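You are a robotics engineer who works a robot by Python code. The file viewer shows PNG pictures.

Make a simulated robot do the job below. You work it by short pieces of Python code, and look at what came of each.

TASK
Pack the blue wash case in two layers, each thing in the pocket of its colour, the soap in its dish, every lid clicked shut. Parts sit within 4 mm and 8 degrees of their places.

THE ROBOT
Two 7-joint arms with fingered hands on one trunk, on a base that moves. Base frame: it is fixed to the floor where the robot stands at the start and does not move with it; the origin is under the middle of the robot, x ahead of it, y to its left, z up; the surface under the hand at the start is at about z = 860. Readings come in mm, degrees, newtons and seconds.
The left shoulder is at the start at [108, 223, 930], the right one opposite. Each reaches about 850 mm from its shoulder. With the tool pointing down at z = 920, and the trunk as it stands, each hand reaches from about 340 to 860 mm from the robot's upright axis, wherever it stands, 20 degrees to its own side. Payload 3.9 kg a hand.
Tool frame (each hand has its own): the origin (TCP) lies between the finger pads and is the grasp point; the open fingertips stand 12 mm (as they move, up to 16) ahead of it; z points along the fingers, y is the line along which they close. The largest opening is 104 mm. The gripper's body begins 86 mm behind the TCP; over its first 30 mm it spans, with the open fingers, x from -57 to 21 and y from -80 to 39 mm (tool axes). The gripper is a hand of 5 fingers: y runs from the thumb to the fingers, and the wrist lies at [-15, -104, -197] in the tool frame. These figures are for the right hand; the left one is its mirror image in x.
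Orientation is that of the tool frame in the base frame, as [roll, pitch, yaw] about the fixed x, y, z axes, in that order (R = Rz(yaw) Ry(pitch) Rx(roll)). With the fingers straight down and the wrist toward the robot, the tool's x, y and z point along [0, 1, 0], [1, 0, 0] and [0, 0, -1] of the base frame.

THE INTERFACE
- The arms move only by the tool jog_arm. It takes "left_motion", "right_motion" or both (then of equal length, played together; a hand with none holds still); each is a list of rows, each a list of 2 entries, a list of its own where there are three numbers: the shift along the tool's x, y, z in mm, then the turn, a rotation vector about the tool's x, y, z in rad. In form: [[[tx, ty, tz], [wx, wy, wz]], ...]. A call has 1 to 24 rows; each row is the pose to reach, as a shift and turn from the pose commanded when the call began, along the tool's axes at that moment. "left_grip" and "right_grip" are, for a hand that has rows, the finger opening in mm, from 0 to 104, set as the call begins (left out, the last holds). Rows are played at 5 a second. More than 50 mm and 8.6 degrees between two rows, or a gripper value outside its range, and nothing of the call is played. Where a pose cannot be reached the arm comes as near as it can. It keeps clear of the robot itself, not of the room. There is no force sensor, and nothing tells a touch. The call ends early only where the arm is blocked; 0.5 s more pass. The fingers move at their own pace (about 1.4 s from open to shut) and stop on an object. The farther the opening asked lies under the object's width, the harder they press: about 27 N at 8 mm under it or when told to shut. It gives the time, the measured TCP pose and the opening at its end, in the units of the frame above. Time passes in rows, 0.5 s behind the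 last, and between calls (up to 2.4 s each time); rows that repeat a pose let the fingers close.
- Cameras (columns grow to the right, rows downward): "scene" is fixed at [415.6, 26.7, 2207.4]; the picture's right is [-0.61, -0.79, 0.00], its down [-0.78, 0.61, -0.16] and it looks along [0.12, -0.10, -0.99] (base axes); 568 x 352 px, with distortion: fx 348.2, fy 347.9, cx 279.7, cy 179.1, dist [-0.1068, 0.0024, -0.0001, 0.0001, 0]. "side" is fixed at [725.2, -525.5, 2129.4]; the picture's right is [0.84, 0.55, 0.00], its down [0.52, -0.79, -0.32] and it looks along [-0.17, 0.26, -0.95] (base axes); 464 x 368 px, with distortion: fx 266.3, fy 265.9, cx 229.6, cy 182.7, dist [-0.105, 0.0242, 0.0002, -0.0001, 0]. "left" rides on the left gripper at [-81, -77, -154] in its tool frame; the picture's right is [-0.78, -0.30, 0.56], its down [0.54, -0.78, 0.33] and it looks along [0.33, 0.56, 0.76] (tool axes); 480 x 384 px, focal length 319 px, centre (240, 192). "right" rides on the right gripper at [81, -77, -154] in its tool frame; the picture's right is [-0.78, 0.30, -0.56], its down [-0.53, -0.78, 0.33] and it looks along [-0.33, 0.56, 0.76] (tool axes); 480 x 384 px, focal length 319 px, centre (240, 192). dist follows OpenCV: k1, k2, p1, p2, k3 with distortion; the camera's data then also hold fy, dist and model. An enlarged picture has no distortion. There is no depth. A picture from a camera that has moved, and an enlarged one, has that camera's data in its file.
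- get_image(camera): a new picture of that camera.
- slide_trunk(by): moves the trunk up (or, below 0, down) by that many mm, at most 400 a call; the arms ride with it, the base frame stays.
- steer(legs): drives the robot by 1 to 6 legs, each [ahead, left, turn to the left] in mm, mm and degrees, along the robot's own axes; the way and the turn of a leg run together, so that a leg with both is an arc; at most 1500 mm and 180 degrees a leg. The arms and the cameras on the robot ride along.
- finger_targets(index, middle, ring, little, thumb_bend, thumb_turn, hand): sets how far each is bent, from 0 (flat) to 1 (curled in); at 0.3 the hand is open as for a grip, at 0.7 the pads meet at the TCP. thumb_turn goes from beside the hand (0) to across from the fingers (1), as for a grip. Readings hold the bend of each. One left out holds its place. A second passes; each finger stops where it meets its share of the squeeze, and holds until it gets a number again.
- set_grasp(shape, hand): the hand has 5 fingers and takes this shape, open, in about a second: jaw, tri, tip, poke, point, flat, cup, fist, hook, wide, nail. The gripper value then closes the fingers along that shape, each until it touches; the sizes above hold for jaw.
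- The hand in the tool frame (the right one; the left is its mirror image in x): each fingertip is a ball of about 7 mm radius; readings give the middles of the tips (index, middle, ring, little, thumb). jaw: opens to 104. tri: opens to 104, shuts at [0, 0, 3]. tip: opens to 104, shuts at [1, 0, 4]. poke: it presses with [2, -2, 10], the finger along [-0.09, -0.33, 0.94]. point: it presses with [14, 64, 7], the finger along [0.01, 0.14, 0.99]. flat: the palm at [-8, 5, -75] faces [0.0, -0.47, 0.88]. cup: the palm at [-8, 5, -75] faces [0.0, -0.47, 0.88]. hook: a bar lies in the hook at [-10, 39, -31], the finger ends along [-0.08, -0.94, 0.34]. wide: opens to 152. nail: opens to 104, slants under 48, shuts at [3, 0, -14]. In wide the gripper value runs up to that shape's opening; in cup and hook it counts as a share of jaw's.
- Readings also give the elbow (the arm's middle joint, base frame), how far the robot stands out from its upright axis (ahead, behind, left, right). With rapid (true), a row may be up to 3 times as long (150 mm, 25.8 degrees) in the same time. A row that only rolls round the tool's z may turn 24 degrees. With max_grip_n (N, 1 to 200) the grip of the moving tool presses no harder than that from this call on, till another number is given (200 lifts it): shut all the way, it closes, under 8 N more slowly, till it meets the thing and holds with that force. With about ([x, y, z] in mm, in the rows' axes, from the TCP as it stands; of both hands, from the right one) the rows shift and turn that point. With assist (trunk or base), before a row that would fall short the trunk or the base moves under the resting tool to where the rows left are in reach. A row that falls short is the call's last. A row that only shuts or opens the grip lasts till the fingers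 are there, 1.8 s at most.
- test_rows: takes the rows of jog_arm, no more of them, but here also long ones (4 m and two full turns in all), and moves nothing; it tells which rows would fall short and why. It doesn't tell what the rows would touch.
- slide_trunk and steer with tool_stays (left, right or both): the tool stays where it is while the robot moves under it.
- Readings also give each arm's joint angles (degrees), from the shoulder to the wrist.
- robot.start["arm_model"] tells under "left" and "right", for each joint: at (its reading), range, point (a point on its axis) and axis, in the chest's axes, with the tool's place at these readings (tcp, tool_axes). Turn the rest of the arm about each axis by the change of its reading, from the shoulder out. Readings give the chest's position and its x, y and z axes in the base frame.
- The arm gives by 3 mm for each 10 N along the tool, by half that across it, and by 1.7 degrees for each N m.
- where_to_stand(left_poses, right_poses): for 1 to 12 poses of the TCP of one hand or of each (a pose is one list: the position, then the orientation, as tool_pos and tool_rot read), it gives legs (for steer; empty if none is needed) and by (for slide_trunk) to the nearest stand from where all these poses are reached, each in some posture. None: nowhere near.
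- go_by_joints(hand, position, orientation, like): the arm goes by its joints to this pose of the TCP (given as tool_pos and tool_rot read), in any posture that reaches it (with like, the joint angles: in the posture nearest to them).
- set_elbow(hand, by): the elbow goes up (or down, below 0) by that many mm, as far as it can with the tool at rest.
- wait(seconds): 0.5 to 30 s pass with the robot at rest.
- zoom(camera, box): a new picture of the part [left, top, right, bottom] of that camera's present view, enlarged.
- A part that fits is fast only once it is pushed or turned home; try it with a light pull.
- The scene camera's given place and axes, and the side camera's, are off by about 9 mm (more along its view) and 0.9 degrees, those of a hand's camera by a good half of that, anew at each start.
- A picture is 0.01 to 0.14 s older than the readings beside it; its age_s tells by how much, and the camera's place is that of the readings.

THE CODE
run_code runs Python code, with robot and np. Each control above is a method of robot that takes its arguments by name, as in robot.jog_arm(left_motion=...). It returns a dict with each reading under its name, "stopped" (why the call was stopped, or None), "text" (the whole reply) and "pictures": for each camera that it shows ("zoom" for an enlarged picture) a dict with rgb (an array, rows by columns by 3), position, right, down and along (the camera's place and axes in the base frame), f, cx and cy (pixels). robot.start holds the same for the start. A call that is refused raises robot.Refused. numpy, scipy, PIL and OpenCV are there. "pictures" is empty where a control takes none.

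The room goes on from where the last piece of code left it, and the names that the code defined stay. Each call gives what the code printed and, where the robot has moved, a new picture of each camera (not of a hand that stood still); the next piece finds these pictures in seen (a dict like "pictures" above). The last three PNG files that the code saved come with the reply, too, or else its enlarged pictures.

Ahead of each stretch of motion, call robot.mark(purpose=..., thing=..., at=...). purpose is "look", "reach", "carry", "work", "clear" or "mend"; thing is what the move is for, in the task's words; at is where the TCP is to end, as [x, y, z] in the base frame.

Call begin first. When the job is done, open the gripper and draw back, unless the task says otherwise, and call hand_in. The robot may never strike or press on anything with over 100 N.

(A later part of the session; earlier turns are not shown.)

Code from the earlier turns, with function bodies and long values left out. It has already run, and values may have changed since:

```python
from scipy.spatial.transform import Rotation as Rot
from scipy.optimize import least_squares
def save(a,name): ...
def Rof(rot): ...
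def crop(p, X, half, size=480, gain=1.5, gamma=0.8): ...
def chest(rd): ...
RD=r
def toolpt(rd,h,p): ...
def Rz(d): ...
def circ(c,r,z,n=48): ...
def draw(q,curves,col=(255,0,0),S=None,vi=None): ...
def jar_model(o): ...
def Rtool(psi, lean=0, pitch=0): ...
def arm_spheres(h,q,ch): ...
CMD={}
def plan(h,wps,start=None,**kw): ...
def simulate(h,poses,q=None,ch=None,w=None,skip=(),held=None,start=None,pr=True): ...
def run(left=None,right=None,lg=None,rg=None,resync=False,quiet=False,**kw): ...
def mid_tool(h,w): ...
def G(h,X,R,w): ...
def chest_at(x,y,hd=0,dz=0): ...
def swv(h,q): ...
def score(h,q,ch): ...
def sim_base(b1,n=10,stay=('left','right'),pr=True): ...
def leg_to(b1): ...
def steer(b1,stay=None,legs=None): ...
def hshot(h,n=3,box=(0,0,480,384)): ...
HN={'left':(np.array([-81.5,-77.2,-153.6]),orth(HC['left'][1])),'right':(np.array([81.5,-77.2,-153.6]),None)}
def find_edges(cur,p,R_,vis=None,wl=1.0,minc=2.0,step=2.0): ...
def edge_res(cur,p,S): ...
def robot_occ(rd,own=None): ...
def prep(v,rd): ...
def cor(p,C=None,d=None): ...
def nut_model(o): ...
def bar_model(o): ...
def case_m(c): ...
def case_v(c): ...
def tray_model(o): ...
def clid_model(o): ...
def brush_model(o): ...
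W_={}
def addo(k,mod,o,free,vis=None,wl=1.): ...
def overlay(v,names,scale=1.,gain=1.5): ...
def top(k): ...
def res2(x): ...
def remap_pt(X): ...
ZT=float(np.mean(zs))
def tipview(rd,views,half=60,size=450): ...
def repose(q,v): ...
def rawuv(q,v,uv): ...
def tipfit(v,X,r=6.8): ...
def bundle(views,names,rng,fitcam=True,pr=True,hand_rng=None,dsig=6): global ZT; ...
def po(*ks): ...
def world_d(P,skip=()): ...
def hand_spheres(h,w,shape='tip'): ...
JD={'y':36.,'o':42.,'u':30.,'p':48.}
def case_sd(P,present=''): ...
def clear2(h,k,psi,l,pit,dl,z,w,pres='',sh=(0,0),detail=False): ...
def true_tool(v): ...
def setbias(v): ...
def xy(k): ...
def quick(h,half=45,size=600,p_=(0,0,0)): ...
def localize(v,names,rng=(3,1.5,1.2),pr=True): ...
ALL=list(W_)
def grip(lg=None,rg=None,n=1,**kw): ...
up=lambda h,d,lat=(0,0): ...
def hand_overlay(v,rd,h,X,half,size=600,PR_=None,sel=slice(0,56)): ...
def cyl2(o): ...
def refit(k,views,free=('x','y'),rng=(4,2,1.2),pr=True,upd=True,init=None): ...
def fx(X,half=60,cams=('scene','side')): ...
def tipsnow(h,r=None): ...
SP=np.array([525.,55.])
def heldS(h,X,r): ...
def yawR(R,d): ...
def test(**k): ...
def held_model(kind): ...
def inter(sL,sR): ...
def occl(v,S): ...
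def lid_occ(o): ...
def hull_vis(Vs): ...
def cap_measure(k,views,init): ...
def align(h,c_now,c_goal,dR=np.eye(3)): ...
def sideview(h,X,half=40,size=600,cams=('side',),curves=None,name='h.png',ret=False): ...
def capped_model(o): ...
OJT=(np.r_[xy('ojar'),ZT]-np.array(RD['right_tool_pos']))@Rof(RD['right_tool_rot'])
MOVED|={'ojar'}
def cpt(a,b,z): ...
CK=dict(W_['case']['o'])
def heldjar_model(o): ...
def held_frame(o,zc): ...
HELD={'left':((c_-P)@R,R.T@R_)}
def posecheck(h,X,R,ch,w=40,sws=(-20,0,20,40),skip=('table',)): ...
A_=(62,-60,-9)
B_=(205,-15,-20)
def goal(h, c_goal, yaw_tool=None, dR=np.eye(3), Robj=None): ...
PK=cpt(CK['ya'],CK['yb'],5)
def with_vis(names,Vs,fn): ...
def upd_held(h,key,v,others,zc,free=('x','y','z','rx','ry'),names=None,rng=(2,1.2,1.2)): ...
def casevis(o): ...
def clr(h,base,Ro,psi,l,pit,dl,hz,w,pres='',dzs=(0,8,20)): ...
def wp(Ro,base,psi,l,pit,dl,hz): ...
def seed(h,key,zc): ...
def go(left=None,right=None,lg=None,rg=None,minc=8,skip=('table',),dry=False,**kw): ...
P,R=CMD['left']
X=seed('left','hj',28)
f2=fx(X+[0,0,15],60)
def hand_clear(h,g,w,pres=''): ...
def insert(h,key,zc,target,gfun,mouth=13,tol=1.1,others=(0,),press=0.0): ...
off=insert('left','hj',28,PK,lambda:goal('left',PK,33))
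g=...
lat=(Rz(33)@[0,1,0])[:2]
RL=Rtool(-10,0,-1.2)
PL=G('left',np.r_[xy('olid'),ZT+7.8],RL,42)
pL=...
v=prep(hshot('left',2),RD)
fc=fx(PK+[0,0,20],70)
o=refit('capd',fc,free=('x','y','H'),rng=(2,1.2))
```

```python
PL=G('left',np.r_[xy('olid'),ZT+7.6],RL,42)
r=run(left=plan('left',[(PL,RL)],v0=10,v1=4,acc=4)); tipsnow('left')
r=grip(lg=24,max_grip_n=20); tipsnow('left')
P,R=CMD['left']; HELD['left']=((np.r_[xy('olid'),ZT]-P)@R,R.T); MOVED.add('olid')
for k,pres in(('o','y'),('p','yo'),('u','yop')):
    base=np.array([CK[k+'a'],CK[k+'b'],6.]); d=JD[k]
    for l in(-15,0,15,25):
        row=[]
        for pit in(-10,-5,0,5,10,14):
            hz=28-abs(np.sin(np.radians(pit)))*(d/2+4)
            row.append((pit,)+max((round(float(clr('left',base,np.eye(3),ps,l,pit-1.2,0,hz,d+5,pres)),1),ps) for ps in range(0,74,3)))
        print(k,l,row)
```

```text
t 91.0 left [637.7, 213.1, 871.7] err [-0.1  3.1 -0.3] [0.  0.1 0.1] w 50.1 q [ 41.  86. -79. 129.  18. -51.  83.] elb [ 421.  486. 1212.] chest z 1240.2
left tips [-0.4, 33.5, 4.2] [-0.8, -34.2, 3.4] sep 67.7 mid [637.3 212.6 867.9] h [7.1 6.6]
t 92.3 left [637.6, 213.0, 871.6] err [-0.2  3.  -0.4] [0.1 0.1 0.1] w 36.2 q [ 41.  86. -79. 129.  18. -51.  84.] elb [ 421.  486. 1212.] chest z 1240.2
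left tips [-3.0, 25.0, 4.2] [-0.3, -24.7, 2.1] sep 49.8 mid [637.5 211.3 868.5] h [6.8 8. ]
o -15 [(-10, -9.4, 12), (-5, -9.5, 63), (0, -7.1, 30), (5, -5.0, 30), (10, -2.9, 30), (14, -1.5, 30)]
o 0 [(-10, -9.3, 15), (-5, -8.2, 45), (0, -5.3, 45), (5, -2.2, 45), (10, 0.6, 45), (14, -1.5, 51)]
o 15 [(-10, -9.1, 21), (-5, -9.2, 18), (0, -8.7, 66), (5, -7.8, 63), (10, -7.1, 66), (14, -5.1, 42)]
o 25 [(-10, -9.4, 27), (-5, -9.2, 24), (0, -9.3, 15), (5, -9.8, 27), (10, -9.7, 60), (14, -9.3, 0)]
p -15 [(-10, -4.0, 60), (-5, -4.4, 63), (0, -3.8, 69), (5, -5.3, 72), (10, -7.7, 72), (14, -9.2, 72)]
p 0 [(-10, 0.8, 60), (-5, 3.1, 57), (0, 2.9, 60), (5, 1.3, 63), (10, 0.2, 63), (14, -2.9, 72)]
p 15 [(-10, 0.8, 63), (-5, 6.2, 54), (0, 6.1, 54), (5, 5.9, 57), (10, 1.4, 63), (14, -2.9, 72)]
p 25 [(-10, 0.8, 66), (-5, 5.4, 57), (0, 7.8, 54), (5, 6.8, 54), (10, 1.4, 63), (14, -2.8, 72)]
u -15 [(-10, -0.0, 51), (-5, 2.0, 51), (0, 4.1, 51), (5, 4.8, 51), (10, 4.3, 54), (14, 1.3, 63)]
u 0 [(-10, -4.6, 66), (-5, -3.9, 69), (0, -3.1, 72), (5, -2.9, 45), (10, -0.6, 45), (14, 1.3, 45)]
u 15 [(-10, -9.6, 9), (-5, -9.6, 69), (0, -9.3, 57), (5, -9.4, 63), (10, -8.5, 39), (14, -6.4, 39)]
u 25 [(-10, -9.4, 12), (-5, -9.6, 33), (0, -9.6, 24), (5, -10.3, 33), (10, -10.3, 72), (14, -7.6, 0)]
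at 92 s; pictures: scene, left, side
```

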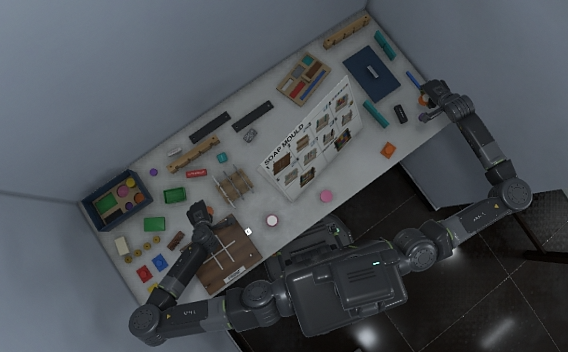

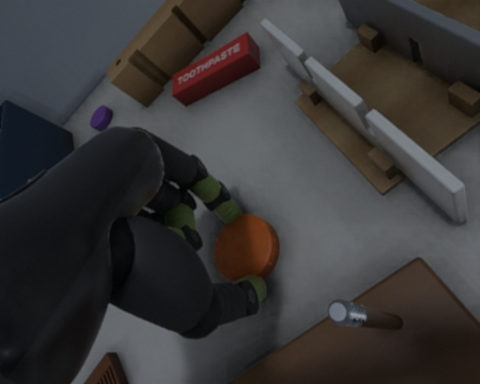

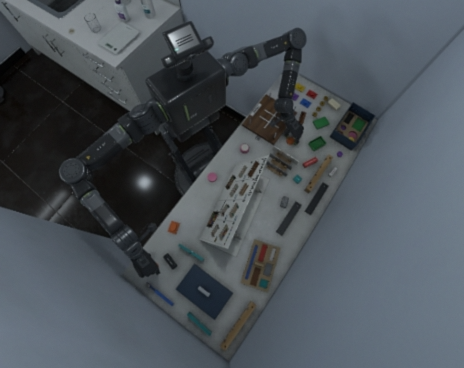

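```python
robot.mark(purpose='carry',thing='orange lid and orange jar',at=[*SP,ZT+35])
r=go(left=plan('left',[up('left',140,(30,10))],v0=5,acc=10,v1=20)); tipsnow('left')
sim_base(A_,stay=())
r=steer(A_)
R2=Rtool(48,10,-1.2); P2=np.r_[SP+[-2,0],ZT+.8]-R2@OJT
pR=plan('right',[([410,-400,1000],Rtool(15,10,-1.2),120),([400,-130,985],Rtool(35,10,-1.2),100),(P2+[-10,-15,85],R2,50),(P2+[0,0,35],R2,20),(P2,R2)],v1=4)
r=go(right=pR); tipsnow('right'); tipsnow('left')
vs=sideview('right',[*SP,ZT+15],45,500,cams=('side',))
```

```text
left rows 7 ikerr 0.1 jm 10 q [ 55.  95. -64. 133.  53. -59.  60.] elb [ 391.  499. 1253.] | hand-mould 17@0, hand-pin1 48@0, arm-wallL 68@6, hand-rackbase 69@0, hand-plateW 77@0
t 94.3 left [667.8, 219.2, 1011.5] err [-0.  -0.8 -0.5] [0.1 0.1 0.1] w 34.7 q [ 54.  94. -62. 133.  53. -59.  61.] elb [ 394.  499. 1253.] chest z 1240.2
left tips [-0.9, 24.8, 3.7] [-0.9, -25.1, 3.1] sep 49.9 mid [ 667.6  218.3 1008.1] h [147.2 146.9]
left q [ 54.  94. -62. 133.  53. -59.  61.] err 0.0 jm 10 (np.float64(69.24012118926021), 'arm-wallL') [ 482.  256. 1014.]
right q [ 116.   85. -123.   93. -103.   45. -172.] err 0.0 jm 0 (np.float64(93.7954035394429), 'hand-wallR') [ 440. -674. 1016.]
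base [60.0, -60.3, -8.9] stopped None chest [30.5, -57.9, 1238.9] out [512.0, 332.0, 619.0, 605.0] L [474.9, 256.3, 1012.5] R [434.0, -673.9, 1011.8]
right rows 22 ikerr 0.1 jm 0 q [  85.   -7. -115.   80. -131.   42. -127.] elb [ 363. -279. 1201.] | hand-plate1 30@21, hand-board 34@16, hand-plateW 34@21, hand-plate2 34@21, hand-mould 47@21
t 101.7 right [521.7, 54.4, 879.2] err [-0.9 -0.4 -1.5] [ 0.1 -0.2  0. ] w 34.0 q [  73.   -2. -100.   80. -138.   52. -140.] elb [ 349. -296. 1143.] chest z 1242.3
right tips [-0.9, 24.3, 4.1] [0.0, -26.0, 3.5] sep 50.3 mid [522.   53.1 875.5] h [14.8 14.1]
left tips [-0.9, 24.8, 3.7] [-0.9, -25.1, 3.1] sep 49.9 mid [ 477.   257.3 1008.6] h [147.7 147.4]
at 102 s; pictures: scene, right, left, side, h.png
```

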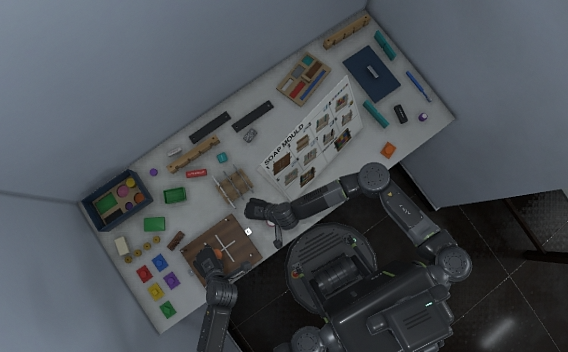

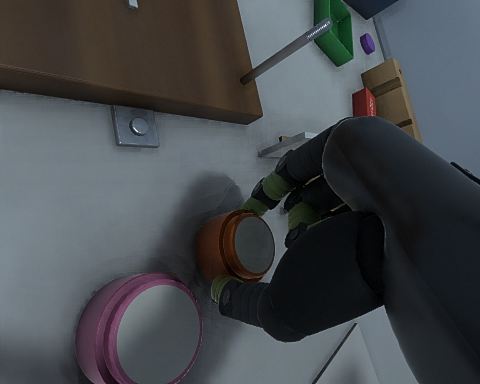

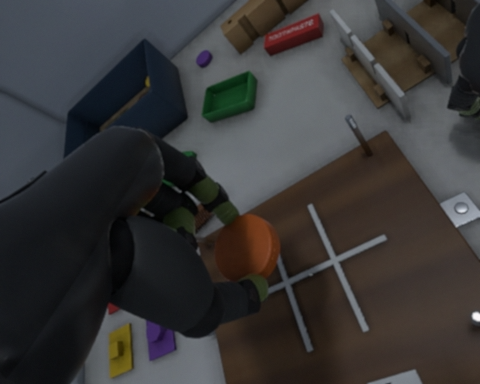

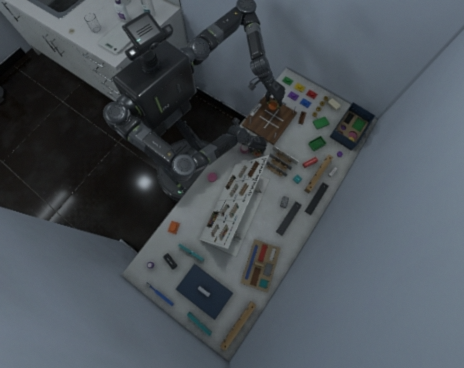

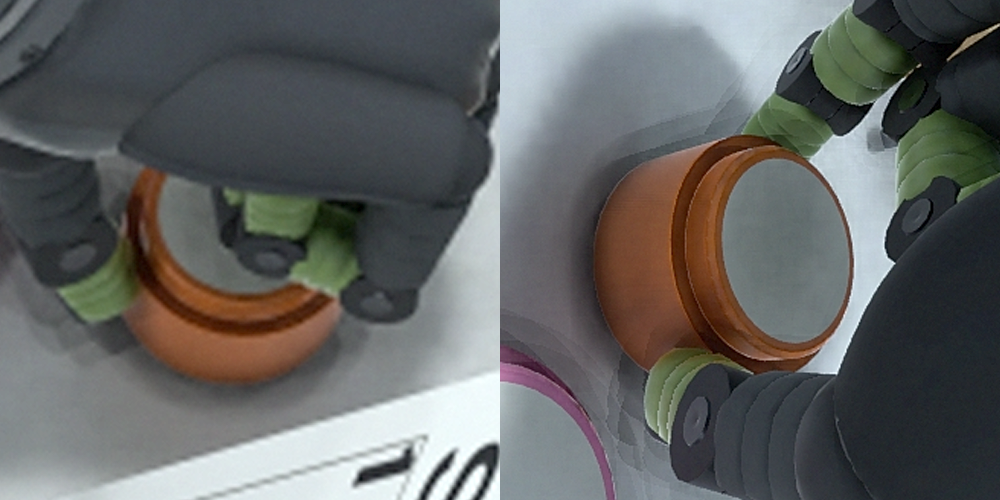

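```python
robot.mark(purpose='clear',thing='orange jar',at=(CMD['right'][0]+[0,0,80]).tolist())
JP=toolpt(RD,'right',OJT); print(JP)
r=grip(rg=54,quiet=True)
RO=Rtool(-40,10,-1.2); PO=G('right',np.r_[xy('ujar'),ZT+15],RO,30)
pR=plan('right',[up('right',70,(-8,-12))+(30,),([395,-150,1000],Rtool(25,12),120),([400,-600,1000],RO,80),(PO+[0,0,50],RO)])
RL=Rtool(5,0,-1.2); PLc=G('left',[JP[0],JP[1],ZT+23+8+35],RL,42)
pL=[CMD['left']]*6+plan('left',[(PLc+[0,20,70],RL,60),(PLc,RL)],v0=6,acc=8,vmax=32,v1=5)
robot.mark(purpose='carry',thing='orange lid',at=PLc.tolist())
r=go(left=pL,right=pR); tipsnow('left')
def cap_look(k,d,JP):
    W_['held']['o'].update(d=d,h=8.8); X=seed('left','held',5); v=prep(hshot('left',3),RD); f2=fx(X-[0,0,20],60)
    L=upd_held('left','held',v,f2[1:],5)
    W_[k]['vis']=lambda o:hull_vis([W_['held']['mod'](L)[0][1]]); J=refit(k,[f2[1],v],init=dict(x=JP[0],y=JP[1]),rng=(3,1.5,1.2)); W_[k]['vis']=None
    save(np.hstack([draw(crop(cor(a),X-[0,0,20],50,600,1.9),W_['held']['mod'](L)+jar_model(J)) for a in [f2[1],v]]),'h.png'); return L,J
L,J=cap_look('ojar',42.,JP)
```

```text
[522.1  54.7 860.4]
left rows 18 ikerr 0.2 jm 9 q [ 55.  47. -72. 122.  27. -90.  82.] elb [ 337.  353. 1108.] | hand-plate1 40@17, hand-plate2 46@17, hand-pin1 51@11, hand-plateW 60@17, hand-rackbase 71@17
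right rows 22 ikerr 0.2 jm 4 q [  78.   82.  -98.   92. -133.   52. -122.] elb [  53. -609. 1227.] | hand-board 31@4, hand-plateW 32@0, hand-plate1 34@0, hand-plate2 40@0, hand-mould 46@0
t 108.9 left [523.1, 55.2, 930.5] err [1.  0.6 0.1] [-0.1  0.1 -0.3] w 34.7 q [ 54.  48. -71. 122.  28. -90.  81.] elb [ 334.  354. 1104.] chest z 1239.6
t 108.9 right [409.4, -707.7, 927.2] err [ 0.9 -1.5 -2.1] [ 0.  -0.1  0.2] w 54.6 q [  70.   82.  -88.   92. -133.   54. -123.] elb [  52. -610. 1216.] chest z 1239.6
left tips [-0.9, 24.8, 3.7] [-0.9, -25.1, 3.1] sep 49.9 mid [523.1  54.3 927.1] h [66.2 65.9]
left loc ['paste', 'floss', 'ulid', 'pjar', 'case'] n 384 med 0.11 true [522.7  54.8 930.7] -cmd [0.7 0.2 0.4] [-0.   0.1 -0.2] -read [-0.4 -0.4  0.2]
held {'x': 523.3, 'y': 53.5, 'z': 918.3, 'rx': 4.1, 'ry': -1.0} moved [np.float64(0.2), np.float64(-1.7), np.float64(-1.3), np.float64(4.2), np.float64(-1.1)] n [42, 51] med 0.10 inl 0.98
held in tool [-1.   0.4 12.5] was [-0.  -0.2 10.9]
ojar {'x': 522.4, 'y': 54.3} moved [30.9, 784.7] n [65, 66] med 0.11 inl 0.99
at 109 s; pictures: scene, right, left, side, h.png
```

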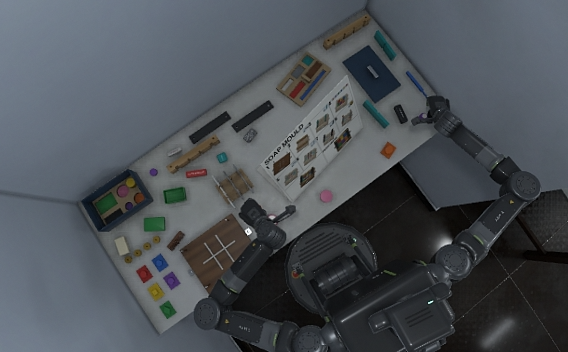

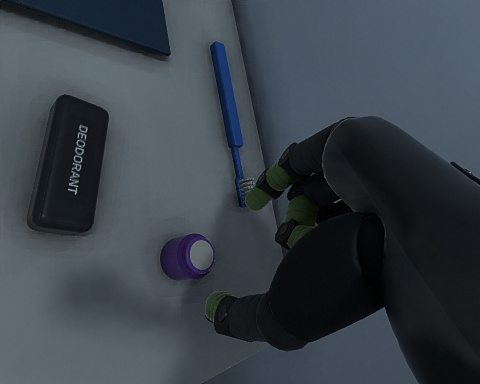

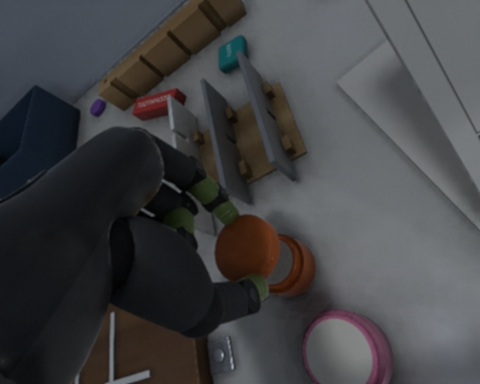

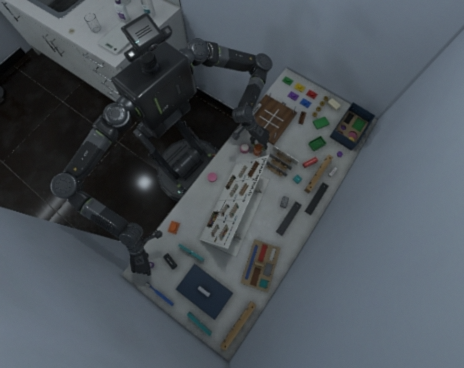

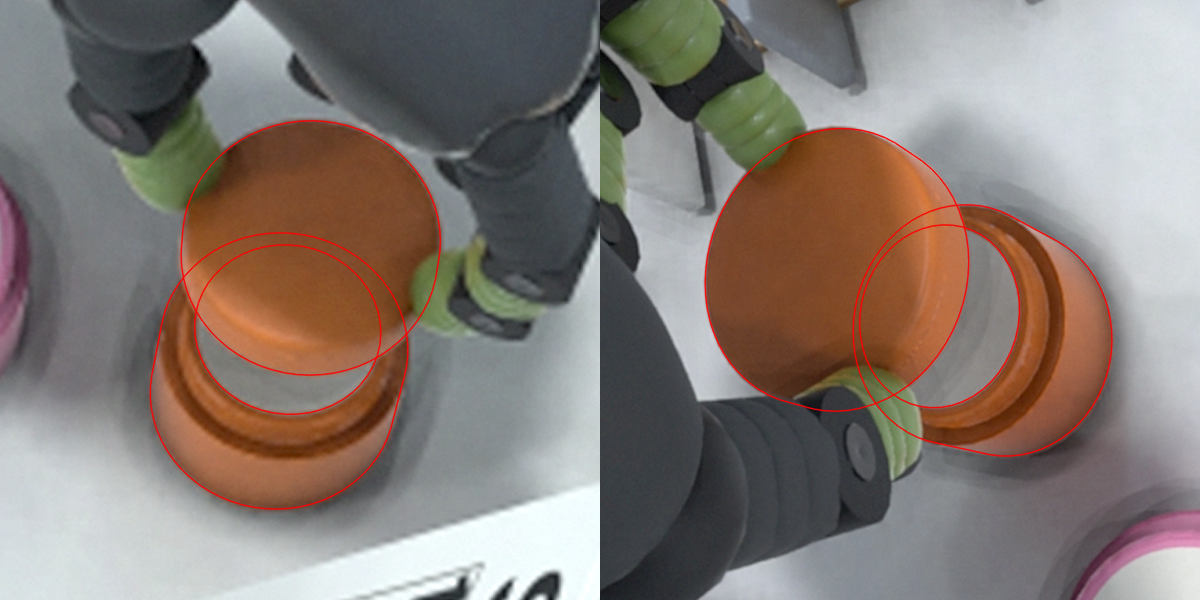

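```python
def cap_press(J,psi,h='left',extra=None,depth=13):
    tgt=np.array([J['x'],J['y'],ZT+23]); g=goal(h,tgt,psi)
    r=run(**{h:plan(h,[(g[0]+[0,0,19],g[1],8),(g[0]+[0,0,8.5],g[1])],v0=8,v1=4,acc=4,vmax=12)},**(extra or {}))
    X=seed(h,'held',5); v=prep(hshot(h,2),RD); f2=fx(X,50); L=upd_held(h,'held',v,f2[1:],5,free=('x','y','z'))
    off=held_frame(L,5)[0]-tgt; print('off',off)
    if np.linalg.norm(off[:2])>3.5: save(np.hstack([draw(crop(cor(a),X,40,600,1.9),W_['held']['mod'](L)) for a in [f2[1],v]]),'h.png'); raise RuntimeError('off')
    g=goal(h,tgt,psi); robot.mark(purpose='work',thing='lid',at=(g[0]-[0,0,3]).tolist())
    r=run(**{h:[(g[0]+[0,0,z_],g[1]) for z_ in(7,4.5,2,-1,-4,-7,-10,-depth)]}); tipsnow(h)
    return cap_check(h,J,W_['held']['o']['d'])
def cap_check(h,J,d):
    vs=sideview(h,[J['x'],J['y'],ZT+22],35,600); W_['capd']['o'].update(x=J['x'],y=J['y'],z=ZT,d=d,H=32); return refit('capd',vs,free=('x','y','H'),rng=(2,1.2))
vr=prep(hshot('right',2),RD); localize(vr,[k for k in ALL if k not in MOVED]); setbias(vr)
PO=G('right',np.r_[xy('ujar'),ZT+15],RO,30); pR=plan('right',[(PO,RO)],v1=6); simulate('right',pR,w=44)
o=cap_press(J,5,extra=dict(right=pR,rg=44))
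```

```text
right loc ['deo', 'ujar', 'clid', 'brush'] n 389 med 0.09 true [ 409.5 -707.5  927.9] -cmd [ 1.  -1.3 -1.4] [0.1 0.1 0. ] -read [0.1 0.2 0.7]
right rows 4 ikerr 0.1 jm 26 q [  65.   79.  -91.   89. -138.   49. -116.] elb [  64. -611. 1203.] | hand-table 8@3, hand-wallR 72@0, hand-teal1 104@3, hand-tileO 128@3, arm-wallR 129@0
t 110.2 left [522.2, 56.2, 904.8] err [ 0.3  0.  -0.1] [ 0.2 -0.1  0.4] w 34.7 q [ 50.  49. -70. 120.  26. -83.  83.] elb [ 319.  362. 1098.] chest z 1239.8
t 110.2 right [408.8, -705.2, 878.9] err [ 0.3  1.  -0.4] [ 0.  -0.1  0.2] w 43.9 q [  69.   78.  -95.   88. -138.   48. -116.] elb [  65. -609. 1206.] chest z 1239.8
left loc ['dish', 'paste', 'floss', 'ulid', 'pjar', 'case'] n 395 med 0.20 true [521.8  56.5 904.3] -cmd [-0.1  0.3 -0.7] [ 0.5 -0.1  0.2] -read [-0.4  0.3 -0.5]
held {'x': 522.3, 'y': 54.7, 'z': 892.0} moved [np.float64(-0.5), np.float64(0.3), np.float64(-0.4)] n [45, 44] med 0.11 inl 0.91
held in tool [-1.1  0.4 12.4] was [-1.   0.4 12.5]
off [-0.1  0.4  7.9]
t 112.3 left [521.8, 54.7, 889.0] err [-0.1 -1.5  5.7] [-0.3 -0.3  0. ] w 34.6 q [ 48.  49. -71. 119.  24. -80.  83.] elb [ 313.  362. 1095.] chest z 1240.0
left tips [-0.8, 23.9, 2.9] [-0.9, -25.1, 3.1] sep 49.0 mid [521.3  53.6 886.1] h [25.1 24.9]
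capd {'x': 522.3, 'y': 54.4, 'H': 30.8} moved [-0.1, 0.1, -1.2] n [53, 57] med 0.16 inl 0.88
at 112 s; pictures: scene, right, left, side, h.png
```

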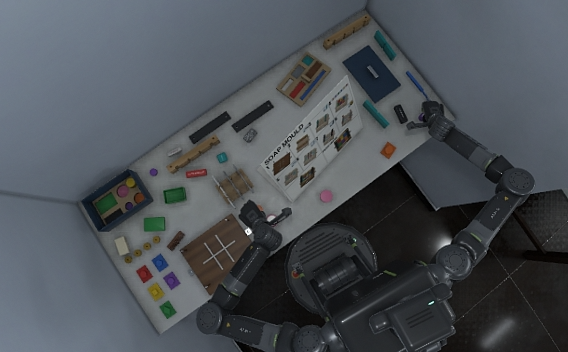

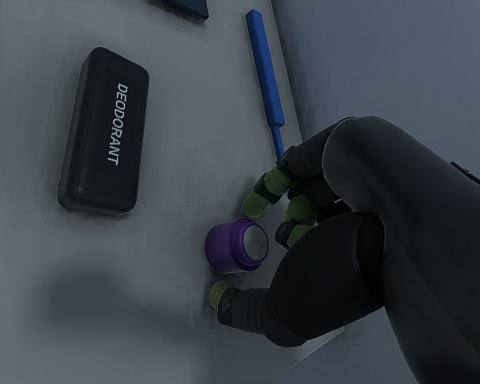

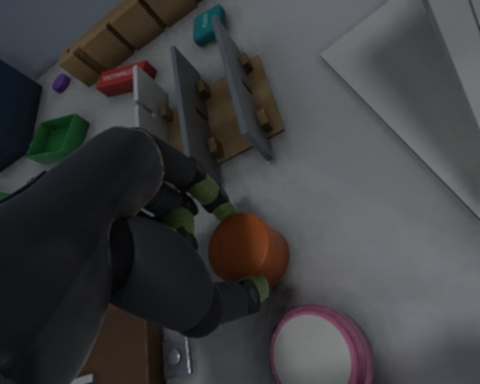

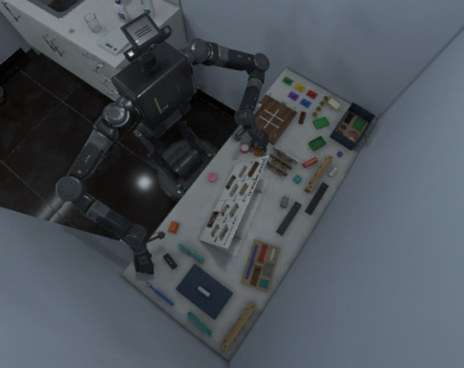

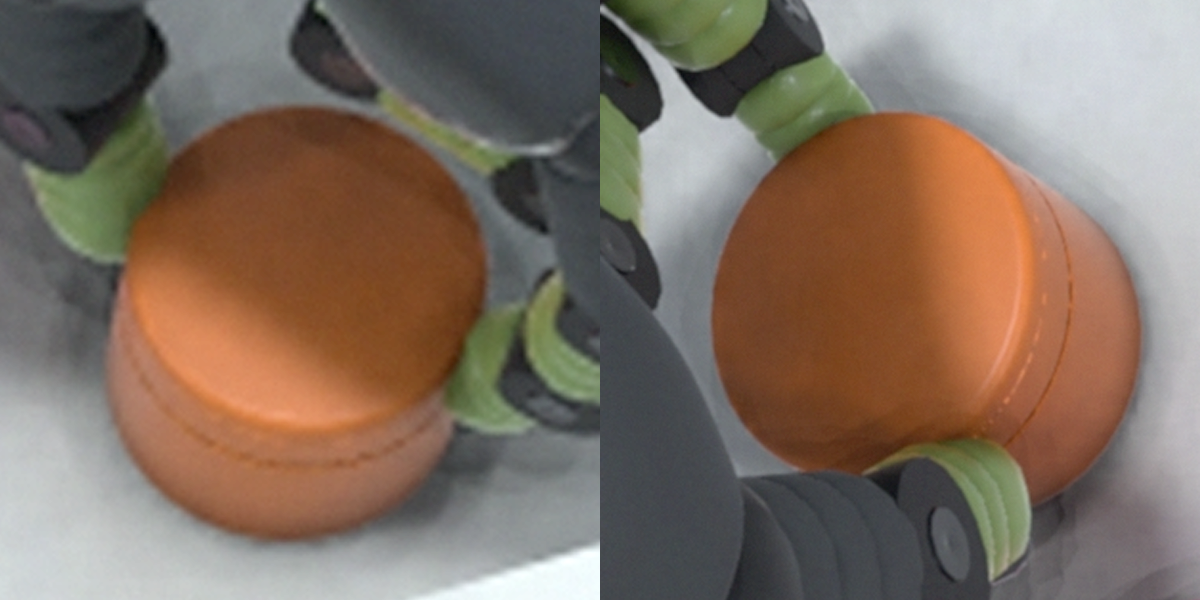

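```python
def tiltR(az,t): return Rot.from_rotvec(Rz(az)@[0,t,0],degrees=True).as_matrix()   # top leans toward heading az
for k,pres in(('o','y'),('u','yo'),('u','yop'),('p','you')):
    d=JD[k]
    for t_ in(0,5,8):
        best=[]
        for l in(-20,-10,-5,0,10,15):
            for az in ((45,) if k=='o' else (0,30,45) if k=='u' else (180,)):
                base=np.array([CK[k+'a'],CK[k+'b'],5.3+d/2*np.sin(np.radians(t_))])
                best.append(max((round(float(clr('left',base,tiltR(az,t_),ps,l,-1.2,0,28,d+6,pres)),1),ps,l,az) for ps in range(30,62,2)))
        print(k,pres,'tilt',t_,sorted(best)[::-1][:3],'lean0',max(b for b in best if b[2]==0))
```

```text
o y tilt 0 [(-5.5, 44, 0, 45), (-5.8, 40, -5, 45), (-5.9, 34, -10, 45)] lean0 (-5.5, 44, 0, 45)
o y tilt 5 [(-0.6, 44, 0, 45), (-0.9, 40, -5, 45), (-1.7, 36, -10, 45)] lean0 (-0.6, 44, 0, 45)
o y tilt 8 [(1.9, 46, 0, 45), (1.5, 42, -5, 45), (0.9, 38, -10, 45)] lean0 (1.9, 46, 0, 45)
u yo tilt 0 [(4.3, 48, -20, 45), (4.3, 48, -20, 30), (4.3, 48, -20, 0)] lean0 (-3.8, 60, 0, 45)
u yo tilt 5 [(6.6, 50, -10, 30), (6.5, 52, -10, 45), (6.5, 48, -20, 45)] lean0 (2.2, 48, 0, 0)
u yo tilt 8 [(8.4, 46, -20, 45), (8.3, 44, -20, 30), (8.0, 50, -10, 45)] lean0 (6.1, 48, 0, 0)
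u yop tilt 0 [(4.3, 48, -20, 45), (4.3, 48, -20, 30), (4.3, 48, -20, 0)] lean0 (-3.8, 60, 0, 45)
u yop tilt 5 [(6.6, 50, -10, 30), (6.5, 52, -10, 45), (6.5, 48, -20, 45)] lean0 (2.2, 48, 0, 0)
u yop tilt 8 [(8.4, 46, -20, 45), (8.3, 44, -20, 30), (8.0, 50, -10, 45)] lean0 (6.1, 48, 0, 0)
p you tilt 0 [(6.4, 56, 15, 180), (6.1, 56, 10, 180), (2.8, 60, 0, 180)] lean0 (2.8, 60, 0, 180)
p you tilt 5 [(8.1, 56, 10, 180), (7.8, 56, 15, 180), (6.5, 56, 0, 180)] lean0 (6.5, 56, 0, 180)
p you tilt 8 [(8.5, 56, 0, 180), (7.8, 58, 10, 180), (7.3, 56, -5, 180)] lean0 (8.5, 56, 0, 180)
at 112 s; pictures: none, as the robot has not moved
```

```python
def regrip_lid(h,C,d,psi,other=None):
    dz=RD[h+'_tool_pos'][2]-CMD[h][0][2]
    run(**{h:[up(h,dz*.6),up(h,dz)]},quiet=True)
    RL=Rtool(psi,0,-1.2); PL=G(h,np.r_[C,ZT+28],RL,d)
    run(**{h:[CMD[h],(PL,RL),(PL,RL)],h[0]+'g':d+6},quiet=True)
    v=prep(hshot(h,2),RD); W_['capd']['o'].update(x=C[0],y=C[1],z=ZT,d=d,H=31.6); f2=fx(np.r_[C,ZT+20],50)
    P,R=with_vis(ALL,[capped_model(W_['capd']['o'])[0][1]],lambda:localize(v,[k for k in ALL if k not in MOVED])); setbias(v)
    o=refit('capd',f2[1:]+[v],free=('x','y','H'),rng=(2,1.2)); C=np.array([o['x'],o['y']])
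    e=P+R@mid_tool(h,d)-np.r_[C,ZT+28]; print('mid off',e)
    save(np.hstack([crop(cor(a),np.r_[C,ZT+20],38,550,2)['rgb'] for a in f2[1:]+[v]]),'h.png')
    if np.linalg.norm(e)>1.2: run(**{h:[(P-e,R)]},quiet=True)
    HELD[h]=((np.r_[C,ZT]-CMD[h][0])@R,R.T); W_['hj']['o'].update(d=d,H=31.6); W_['hj']['vis']=None
robot.mark(purpose='work',thing='orange lid',at=[o['x'],o['y'],ZT+45])
regrip_lid('left',np.array([o['x'],o['y']]),42.,5)
r=grip(lg=24,rg=12,max_grip_n=15); tipsnow('left'); tipsnow('right')
UJT=(np.r_[xy('ujar'),ZT]-CMD['right'][0])@CMD['right'][1]; MOVED.add('ujar')
OK_=cpt(CK['oa'],CK['ob'],5)
robot.mark(purpose='carry',thing='orange jar',at=(OK_+[0,0,32]).tolist())
pL=plan('left',[up('left',130)+(60,),([590,310,1030],Rtool(40,0,-1.2))],v0=4,acc=8)
pR=plan('right',[up('right',60)+(30,),(CMD['right'][0]+[10,40,130],yawR(CMD['right'][1],10))],v0=6)
r=go(left=pL,right=pR); tipsnow('left'); tipsnow('right')
vs=sideview('left',toolpt(RD,'left',[0,0,12]),45,500,name='h2.png')
```

```text
left loc ['dish', 'paste', 'floss', 'balm', 'ulid', 'pjar', 'case'] n 394 med 0.18 true [523.   54.7 892.3] -cmd [ 0.8  0.3 -0. ] [-0.4 -0.1  0.1] -read [ 0.3 -0.6 -0.6]
capd {'x': 522.4, 'y': 54.7, 'H': 31.0} moved [np.float64(0.2), np.float64(0.3), -0.6] n [62, 69] med 0.10 inl 0.98
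mid off [ 0.6 -0.  -0. ]
t 116.3 left [522.7, 55.1, 892.8] err [-0.3  0.4  0.5] [-0.  -0.1 -0. ] w 36.0 q [ 50.  47. -72. 119.  23. -85.  83.] elb [ 320.  348. 1090.] chest z 1239.4
t 116.3 right [408.2, -706.4, 879.2] err [-0.3 -0.2 -0.1] [ 0.1 -0.   0.1] w 23.3 q [  69.   78.  -95.   88. -138.   48. -116.] elb [  65. -609. 1206.] chest z 1239.4
left tips [-0.1, 25.2, 4.6] [0.0, -25.5, 3.3] sep 50.7 mid [522.6  55.  888.8] h [27.7 27.9]
right tips [-0.2, 18.0, 4.1] [-0.1, -20.8, 3.3] sep 38.8 mid [ 406.7 -706.2  875.6] h [14.5 14.5]
left rows 14 ikerr 0.2 jm 16 q [ 59.  71. -55. 108.  45. -92.  79.] elb [ 263.  440. 1186.] | hand-plate1 23@0, hand-plate2 32@0, hand-plateW 42@0, hand-rackbase 49@0, hand-pin1 49@0
right rows 7 ikerr 0.1 jm 27 q [  82.   85.  -87.  101. -125.   61. -136.] elb [  33. -613. 1233.] | hand-wallR 74@0, hand-teal1 106@0, arm-wallR 128@6, hand-tileO 131@0, arm-teal1 166@0
t 120.3 left [590.0, 308.1, 1029.4] err [ 0.  -1.9 -0.6] [ 0.1  0.2 -0.3] w 36.0 q [ 58.  70. -54. 108.  44. -92.  79.] elb [ 262.  438. 1183.] chest z 1240.2
t 120.3 right [417.1, -667.0, 1009.9] err [-1.4 -0.8  0.6] [-0.2 -0.3 -0.2] w 23.2 q [  80.   85.  -85.  102. -126.   61. -135.] elb [  32. -612. 1234.] chest z 1240.2
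left tips [-0.1, 25.2, 4.6] [0.0, -25.5, 3.3] sep 50.7 mid [ 590.   308.  1025.4] h [164.2 164.6]
right tips [-0.2, 18.0, 4.1] [-0.1, -20.8, 3.3] sep 38.8 mid [ 415.6 -667.  1006.2] h [145.3 145. ]
at 120 s; pictures: scene, right, left, side, h.png, h2.png
```

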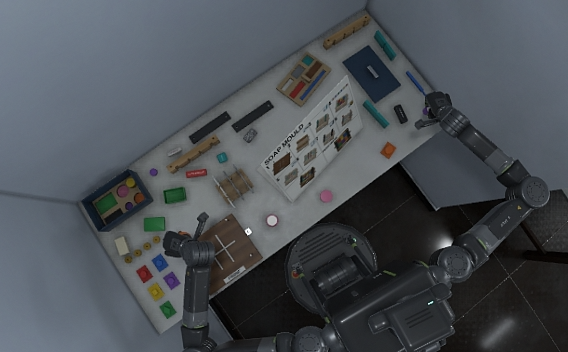

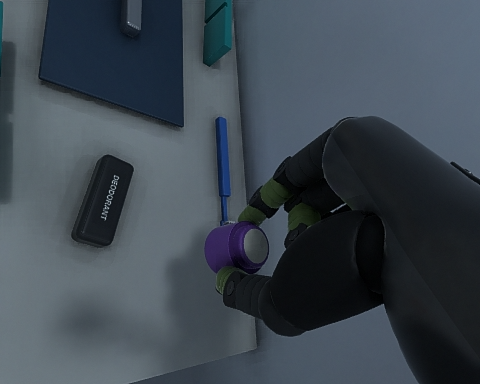

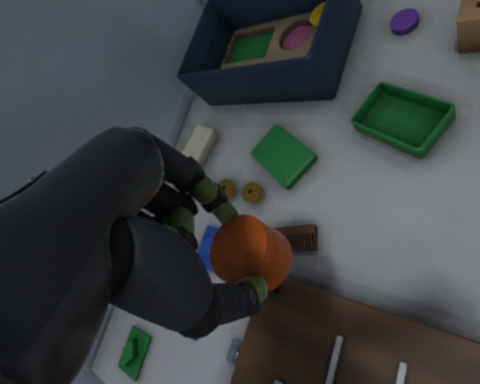

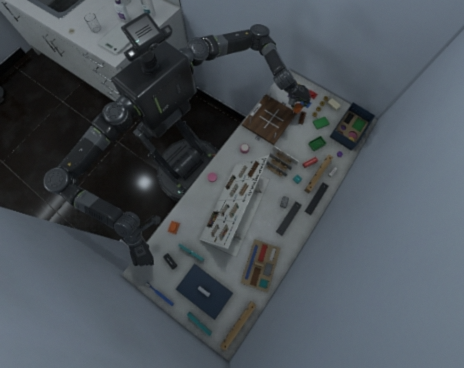

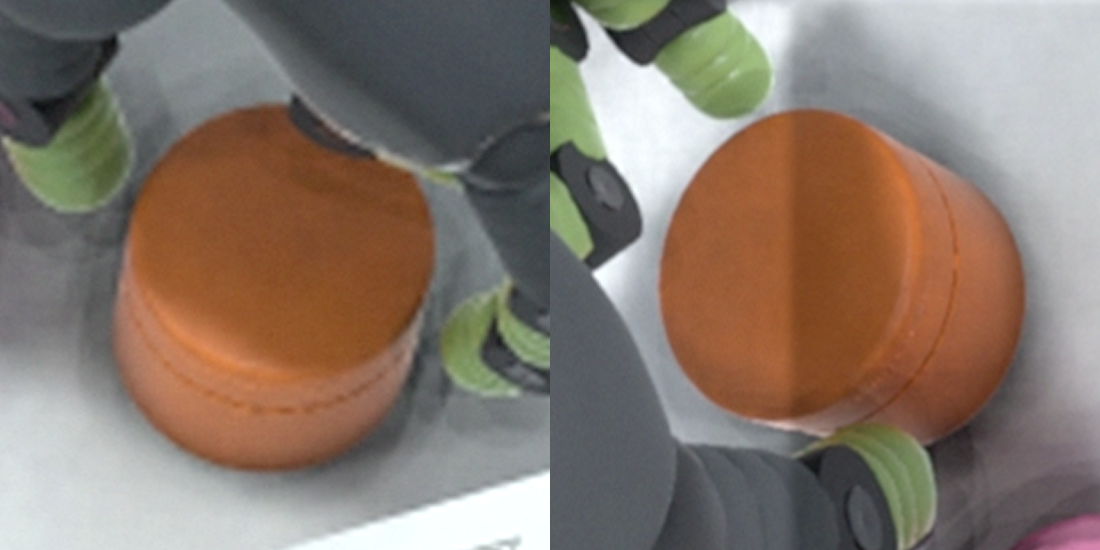

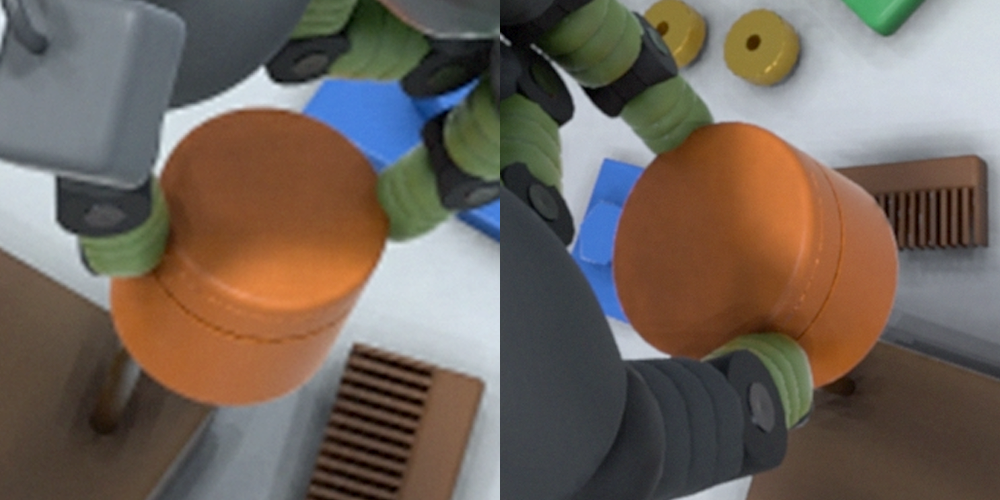

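```python
def jar_goal(k,psi,az,t_,dz=0.):
    d=JD[k]; base=cpt(CK[k+'a'],CK[k+'b'],5.3+dz+d/2*np.sin(np.radians(t_)))
    return base,(lambda:goal('left',base,psi+CK['yaw'],dR=tiltR(az+CK['yaw'],t_)))
def jar_hover(gf,pres,w,lat=(6,6),hz=50):
    g=gf(); r=go(left=plan('left',[(g[0]+[lat[0]-10,lat[1],115],g[1],40),(g[0]+[lat[0],lat[1],hz],g[1])],v1=8),minc=3); tipsnow('left')
    X=seed('left','hj',28); v=prep(hshot('left',3),RD); f2=fx(X+[0,0,15],60); W_['hj']['vis']=casevis
    o=upd_held('left','hj',v,f2,28,rng=(2.5,1.5,1.2)); hand_clear('left',gf(),w,pres)
    save(np.hstack([draw(crop(cor(a),X+[0,0,10],50,500,2),heldjar_model(o)) for a in f2+[v]]),'h.png')
X=seed('left','hj',28); v=prep(hshot('left',2),RD); o=upd_held('left','hj',v,vs[:1],28)
r=steer(B_)
base,gf=jar_goal('o',46,45,8)
jar_hover(gf,'y',48)
```

```text
left loc ['dish', 'dishlid', 'soap', 'comb', 'ulid', 'case', 'nut0', 'nut1', 'tB', 'tG'] n 1044 med 0.20 true [ 590.2  308.9 1029.9] -cmd [ 0.2 -1.1 -0.1] [ 0.   0.1 -0.2] -read [0.2 0.8 0.5]
hj {'x': 590.3, 'y': 310.0, 'z': 998.0, 'rx': -2.6, 'ry': 2.3} moved [np.float64(0.8), np.float64(2.2), np.float64(-0.1), np.float64(-3.0), np.float64(1.8)] n [50, 61] med 0.10 inl 0.98
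held in tool [ 0.4 -1.5 31.8] was [ 0.3 -1.2 31.3]
base [203.3, -15.5, -20.1] stopped None chest [179.2, -8.0, 1239.7] out [509.0, 330.0, 600.0, 607.0] L [796.7, 245.3, 1029.1] R [442.5, -679.0, 1008.9]
left rows 8 ikerr 0.1 jm 23 q [ 53.  72. -55.  78.  48. -74.  70.] elb [ 491.  443. 1177.] | hand-caseN 20@7, hand-caseR 21@7, hand-caseF 58@7, hand-wallB 85@7, arm-wallL 111@3
t 124.1 left [854.1, 399.8, 949.3] err [-0.3 -0.4 -1.6] [-0.3 -0.1 -0.1] w 35.5 q [ 51.  71. -52.  77.  47. -74.  70.] elb [ 489.  444. 1176.] chest z 1239.6
left tips [-0.1, 25.2, 4.6] [0.0, -25.5, 3.3] sep 50.7 mid [853.8 399.5 945.4] h [82.1 86.5]
left loc ['dishlid', 'soap', 'ulid', 'case', 'nut3'] n 595 med 0.10 true [853.6 400.3 950.7] -cmd [-0.8  0.1 -0.2] [-0.3  0.  -0.1] -read [-0.5  0.5  1.4]
hj {'x': 853.1, 'y': 398.7, 'z': 921.6, 'rx': -1.5, 'ry': 5.8} moved [np.float64(-0.9), np.float64(-2.0), np.float64(4.2), np.float64(4.1), np.float64(-0.2)] n [30, 54] med 0.09 inl 0.94
held in tool [ 0.2 -2.2 29.2] was [ 0.4 -1.5 31.8]
clear [ 7.6 20.6 36.8  5.8  2.4  7.7] 2.3
at 124 s; pictures: scene, right, left, side, h.png
```

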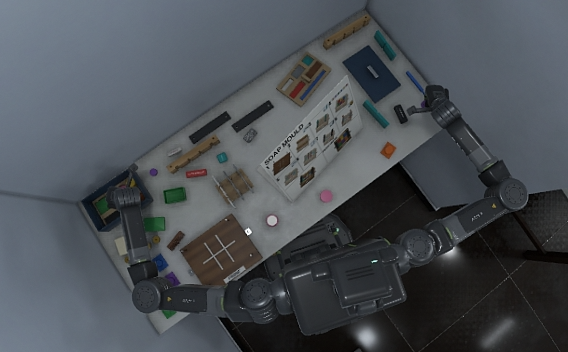

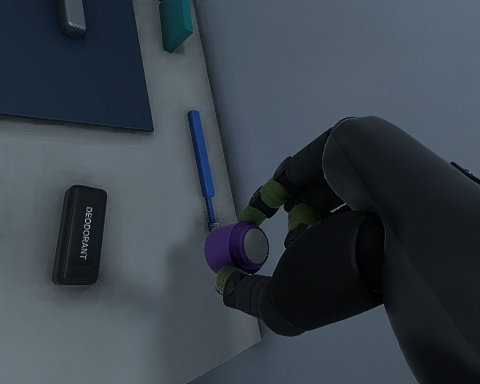

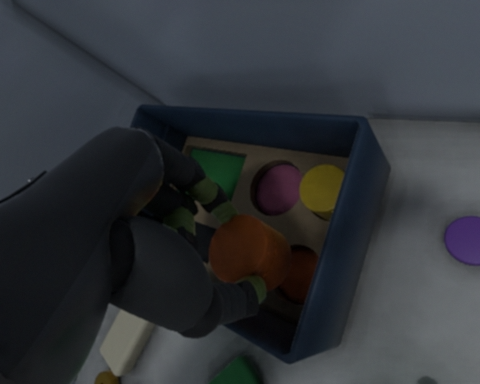

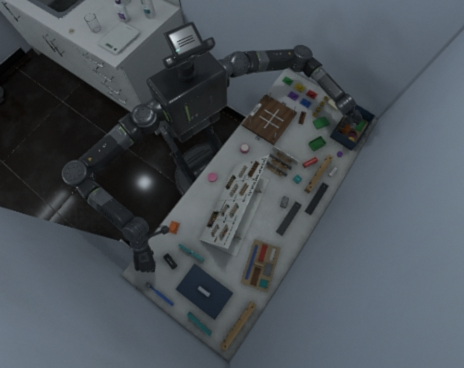

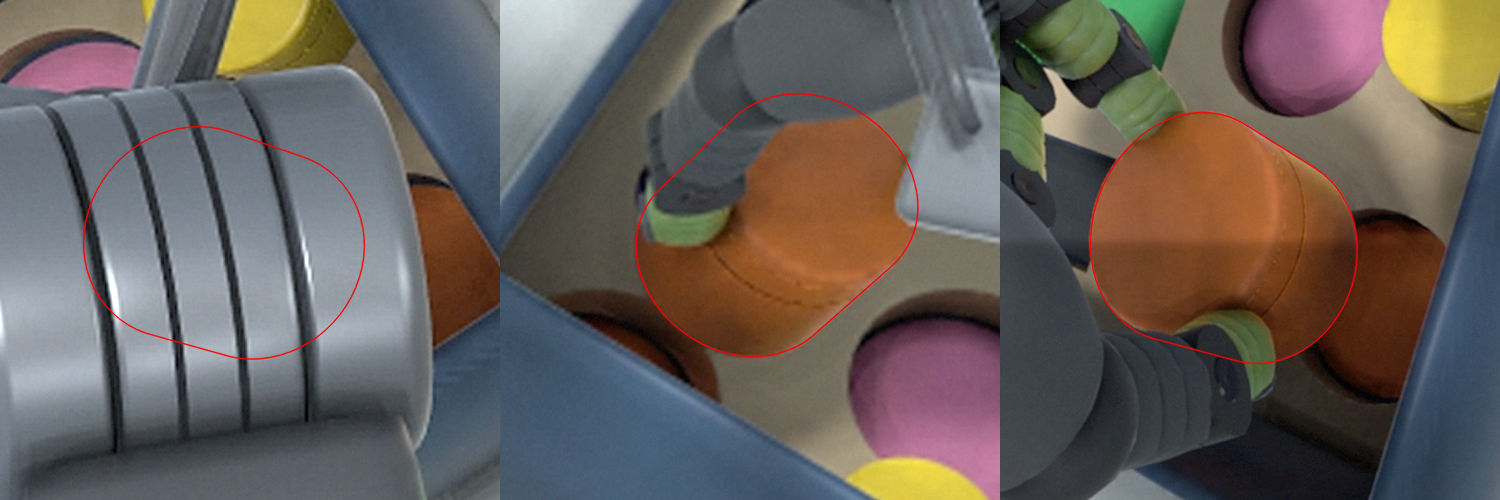

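```python
def refit(k,views,free=('x','y'),rng=(4,2,1.2),pr=True,upd=True,init=None,psig=None):
    w=W_[k]; o=dict(w['o']); o.update(init or {}); vs=[cor(v) for v in views]; xp=np.array([o[f] for f in free],float); o_=dict(o)
    pw=np.array([0 if psig is None else 0.5/psig[0 if f in('x','y','z') else 1] for f in free])
    for R_ in rng:
        cur=w['mod'](o); B=[(p,find_edges(cur,p,R_,w['vis'](o) if w['vis'] else None,w['wl'])) for p in vs]; B=[b for b in B if b[1]]
        x0=np.array([o[f] for f in free],float); sc=max(.25,R_/4)
        def f(x):
            cur=w['mod']({**o,**dict(zip(free,x))}); e=np.concatenate([edge_res(cur,p,S) for p,S in B]); f.e=e
            return np.concatenate([np.sign(e)*sc*np.sqrt(np.log1p((e/sc)**2)),(x-x0)*.02,(x-xp)*pw])
        s=least_squares(f,x0); f(s.x); o.update(zip(free,map(float,s.x)))
    if pr: print(k,{f_:round(o[f_],1) for f_ in free},'moved',[round(float(o[f_]-o_[f_]),1) for f_ in free],'n',[sum(len(s_[1]) for s_ in S) for _,S in B],'med %.2f inl %.2f'%(np.median(abs(f.e)),(abs(f.e)<.5).mean()))
    if upd: w['o']=o
    return o
def seed(h,key,zc,PR_=None):
    P,R=PR_ or (np.array(RD[h+'_tool_pos']),Rof(RD[h+'_tool_rot'])); t_,Rr=HELD[h]; c_=P+R@t_; Ro=R@Rr; zax=Ro[:,2]; rv=np.cross([0,0,1.],zax); n=np.linalg.norm(rv); rv=rv/max(n,1e-9)*np.degrees(np.arcsin(min(1,n)))
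    Rt=Rot.from_rotvec(rv,degrees=True).as_matrix(); Y=Rt.T@Ro; cc=c_+Ro@[0,0,zc]
    W_[key]['o'].update(x=cc[0],y=cc[1],z=cc[2]-zc,rx=rv[0],ry=rv[1],yaw=np.degrees(np.arctan2(Y[1,0],Y[0,0]))); return c_
def upd_held(h,key,v,others,zc,free=('x','y','z','rx','ry'),names=None,rng=(2,1.2,1.2),psig=(1.,3.)):
    names=names or [k for k in ALL if k not in MOVED]
    P,R=with_vis(names,[W_[key]['mod'](W_[key]['o'])[0][1]],lambda:localize(v,names)); seed(h,key,zc,(P,R))
    o=refit(key,others+[v],free=free,rng=rng,psig=psig); c_,R_=held_frame(o,zc); old=HELD.get(h)
    HELD[h]=((c_-P)@R,R.T@R_); print('held in tool',HELD[h][0].round(1),'was',old[0].round(1)); setbias(v)
    return o
c_,R_=held_frame(o,28); P,R=true_tool(v); HELD['left']=((c_-P)@R,R.T@R_); print(HELD['left'][0])
X=seed('left','hj',28); v=prep(hshot('left',1,(170,170,340,330)),RD); v2=prep(hshot('left',2),RD); f2=fx(X+[0,0,15],60)
o=upd_held('left','hj',v2,f2[1:],28,psig=(.5,2.)); v['d']=v2['d']
save(np.hstack([draw(crop(cor(a),X+[0,0,14],38,700,2),heldjar_model(o)+[('loop',circ((0,0),21,22.8)@held_frame(o,28)[1].T+held_frame(o,28)[0])]) for a in f2[1:]+[v]]),'h.png'); hand_clear('left',gf(),48,'y')
```

```text
[-98.7 255.3 117. ]
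left loc ['dishlid', 'soap', 'ulid', 'case', 'nut3'] n 593 med 0.10 true [853.5 400.3 950.7] -cmd [-0.1 -0.   0. ] [-0.1 -0.   0. ] -read [-0.6  0.5  1.4]
Traceback (most recent call last):
  File "code83", line 27, in <module>
    o=upd_held('left','hj',v2,f2[1:],28,psig=(.5,2.)); v['d']=v2['d']
  File "code83", line 22, in upd_held
    o=refit(key,others+[v],free=free,rng=rng,psig=psig); c_,R_=held_frame(o,zc); old=HELD.get(h)
  File "code83", line 11, in refit
    s=least_squares(f,x0); f(s.x); o.update(zip(free,map(float,s.x)))
  File "code83", line 9, in f
    cur=w['mod']({**o,**dict(zip(free,x))}); e=np.concatenate([edge_res(cur,p,S) for p,S in B]); f.e=e
                                               ~~~~~~~~~~~~~~^^^^^^^^^^^^^^^^^^^^^^^^^^^^^^^^^^
ValueError: need at least one array to concatenate
at 124 s; pictures: 528_zoom.png, 529_zoom.png, 530_zoom.png
```

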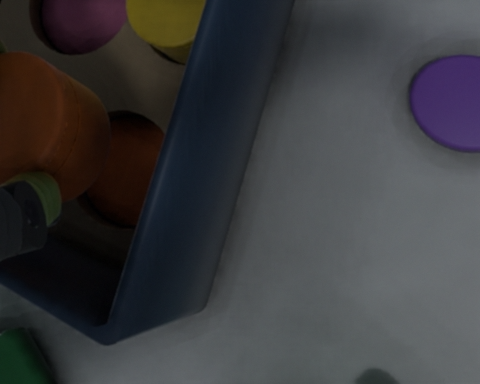

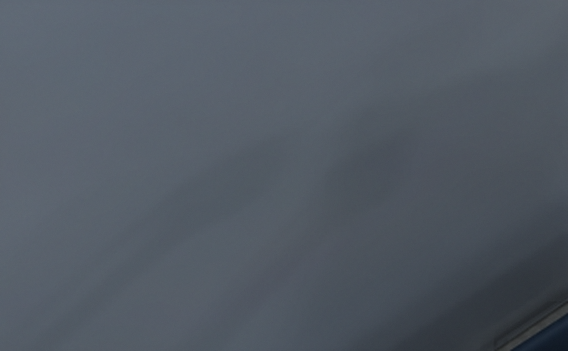

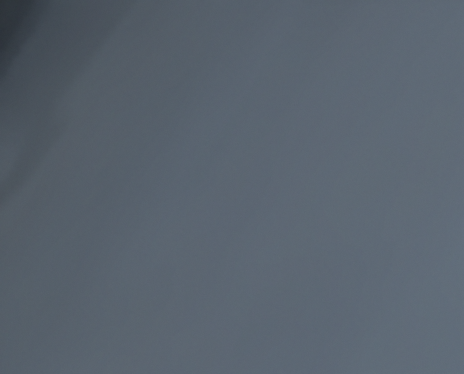

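```python
c_,R_=held_frame(dict(x=590.3,y=310.,z=998.,rx=-2.6,ry=2.3),28); P=np.array([590.2,308.9,1029.9]); R=Rot.from_rotvec([0,.1,-.2],degrees=True).as_matrix()@Rtool(40,0,-1.2)
HELD['left']=((c_-P)@R,R.T@R_); print(HELD['left'][0])
X=seed('left','hj',28); f2=fx(X+[0,0,15],60)
o=dict(upd_held('left','hj',v2,f2[1:],28,psig=(.5,2.))); v['d']=v2['d']
save(np.hstack([draw(crop(cor(a),X+[0,0,14],38,700,2),heldjar_model(o)+[('loop',circ((0,0),21,22.8)@held_frame(o,28)[1].T+held_frame(o,28)[0])]) for a in f2[1:]+[v]]),'h.png'); hand_clear('left',gf(),48,'y')
```

```text
[ 0.5 -1.5 31.8]
left loc ['dishlid', 'soap', 'ulid', 'case', 'nut3'] n 570 med 0.10 true [853.5 400.3 950.7] -cmd [-0.1 -0.   0. ] [-0.1 -0.   0. ] -read [-0.6  0.5  1.4]
hj {'x': 853.3, 'y': 401.2, 'z': 919.1, 'rx': -5.3, 'ry': 6.5} moved [0.0, -0.1, 0.4, 0.4, 0.4] n [29, 55] med 0.11 inl 0.86
held in tool [ 0.7 -1.6 31.5] was [ 0.5 -1.5 31.8]
clear [11.8 25.3 37.4  3.3  0.4  5.8] 4.0
at 124 s; pictures: h.png
```

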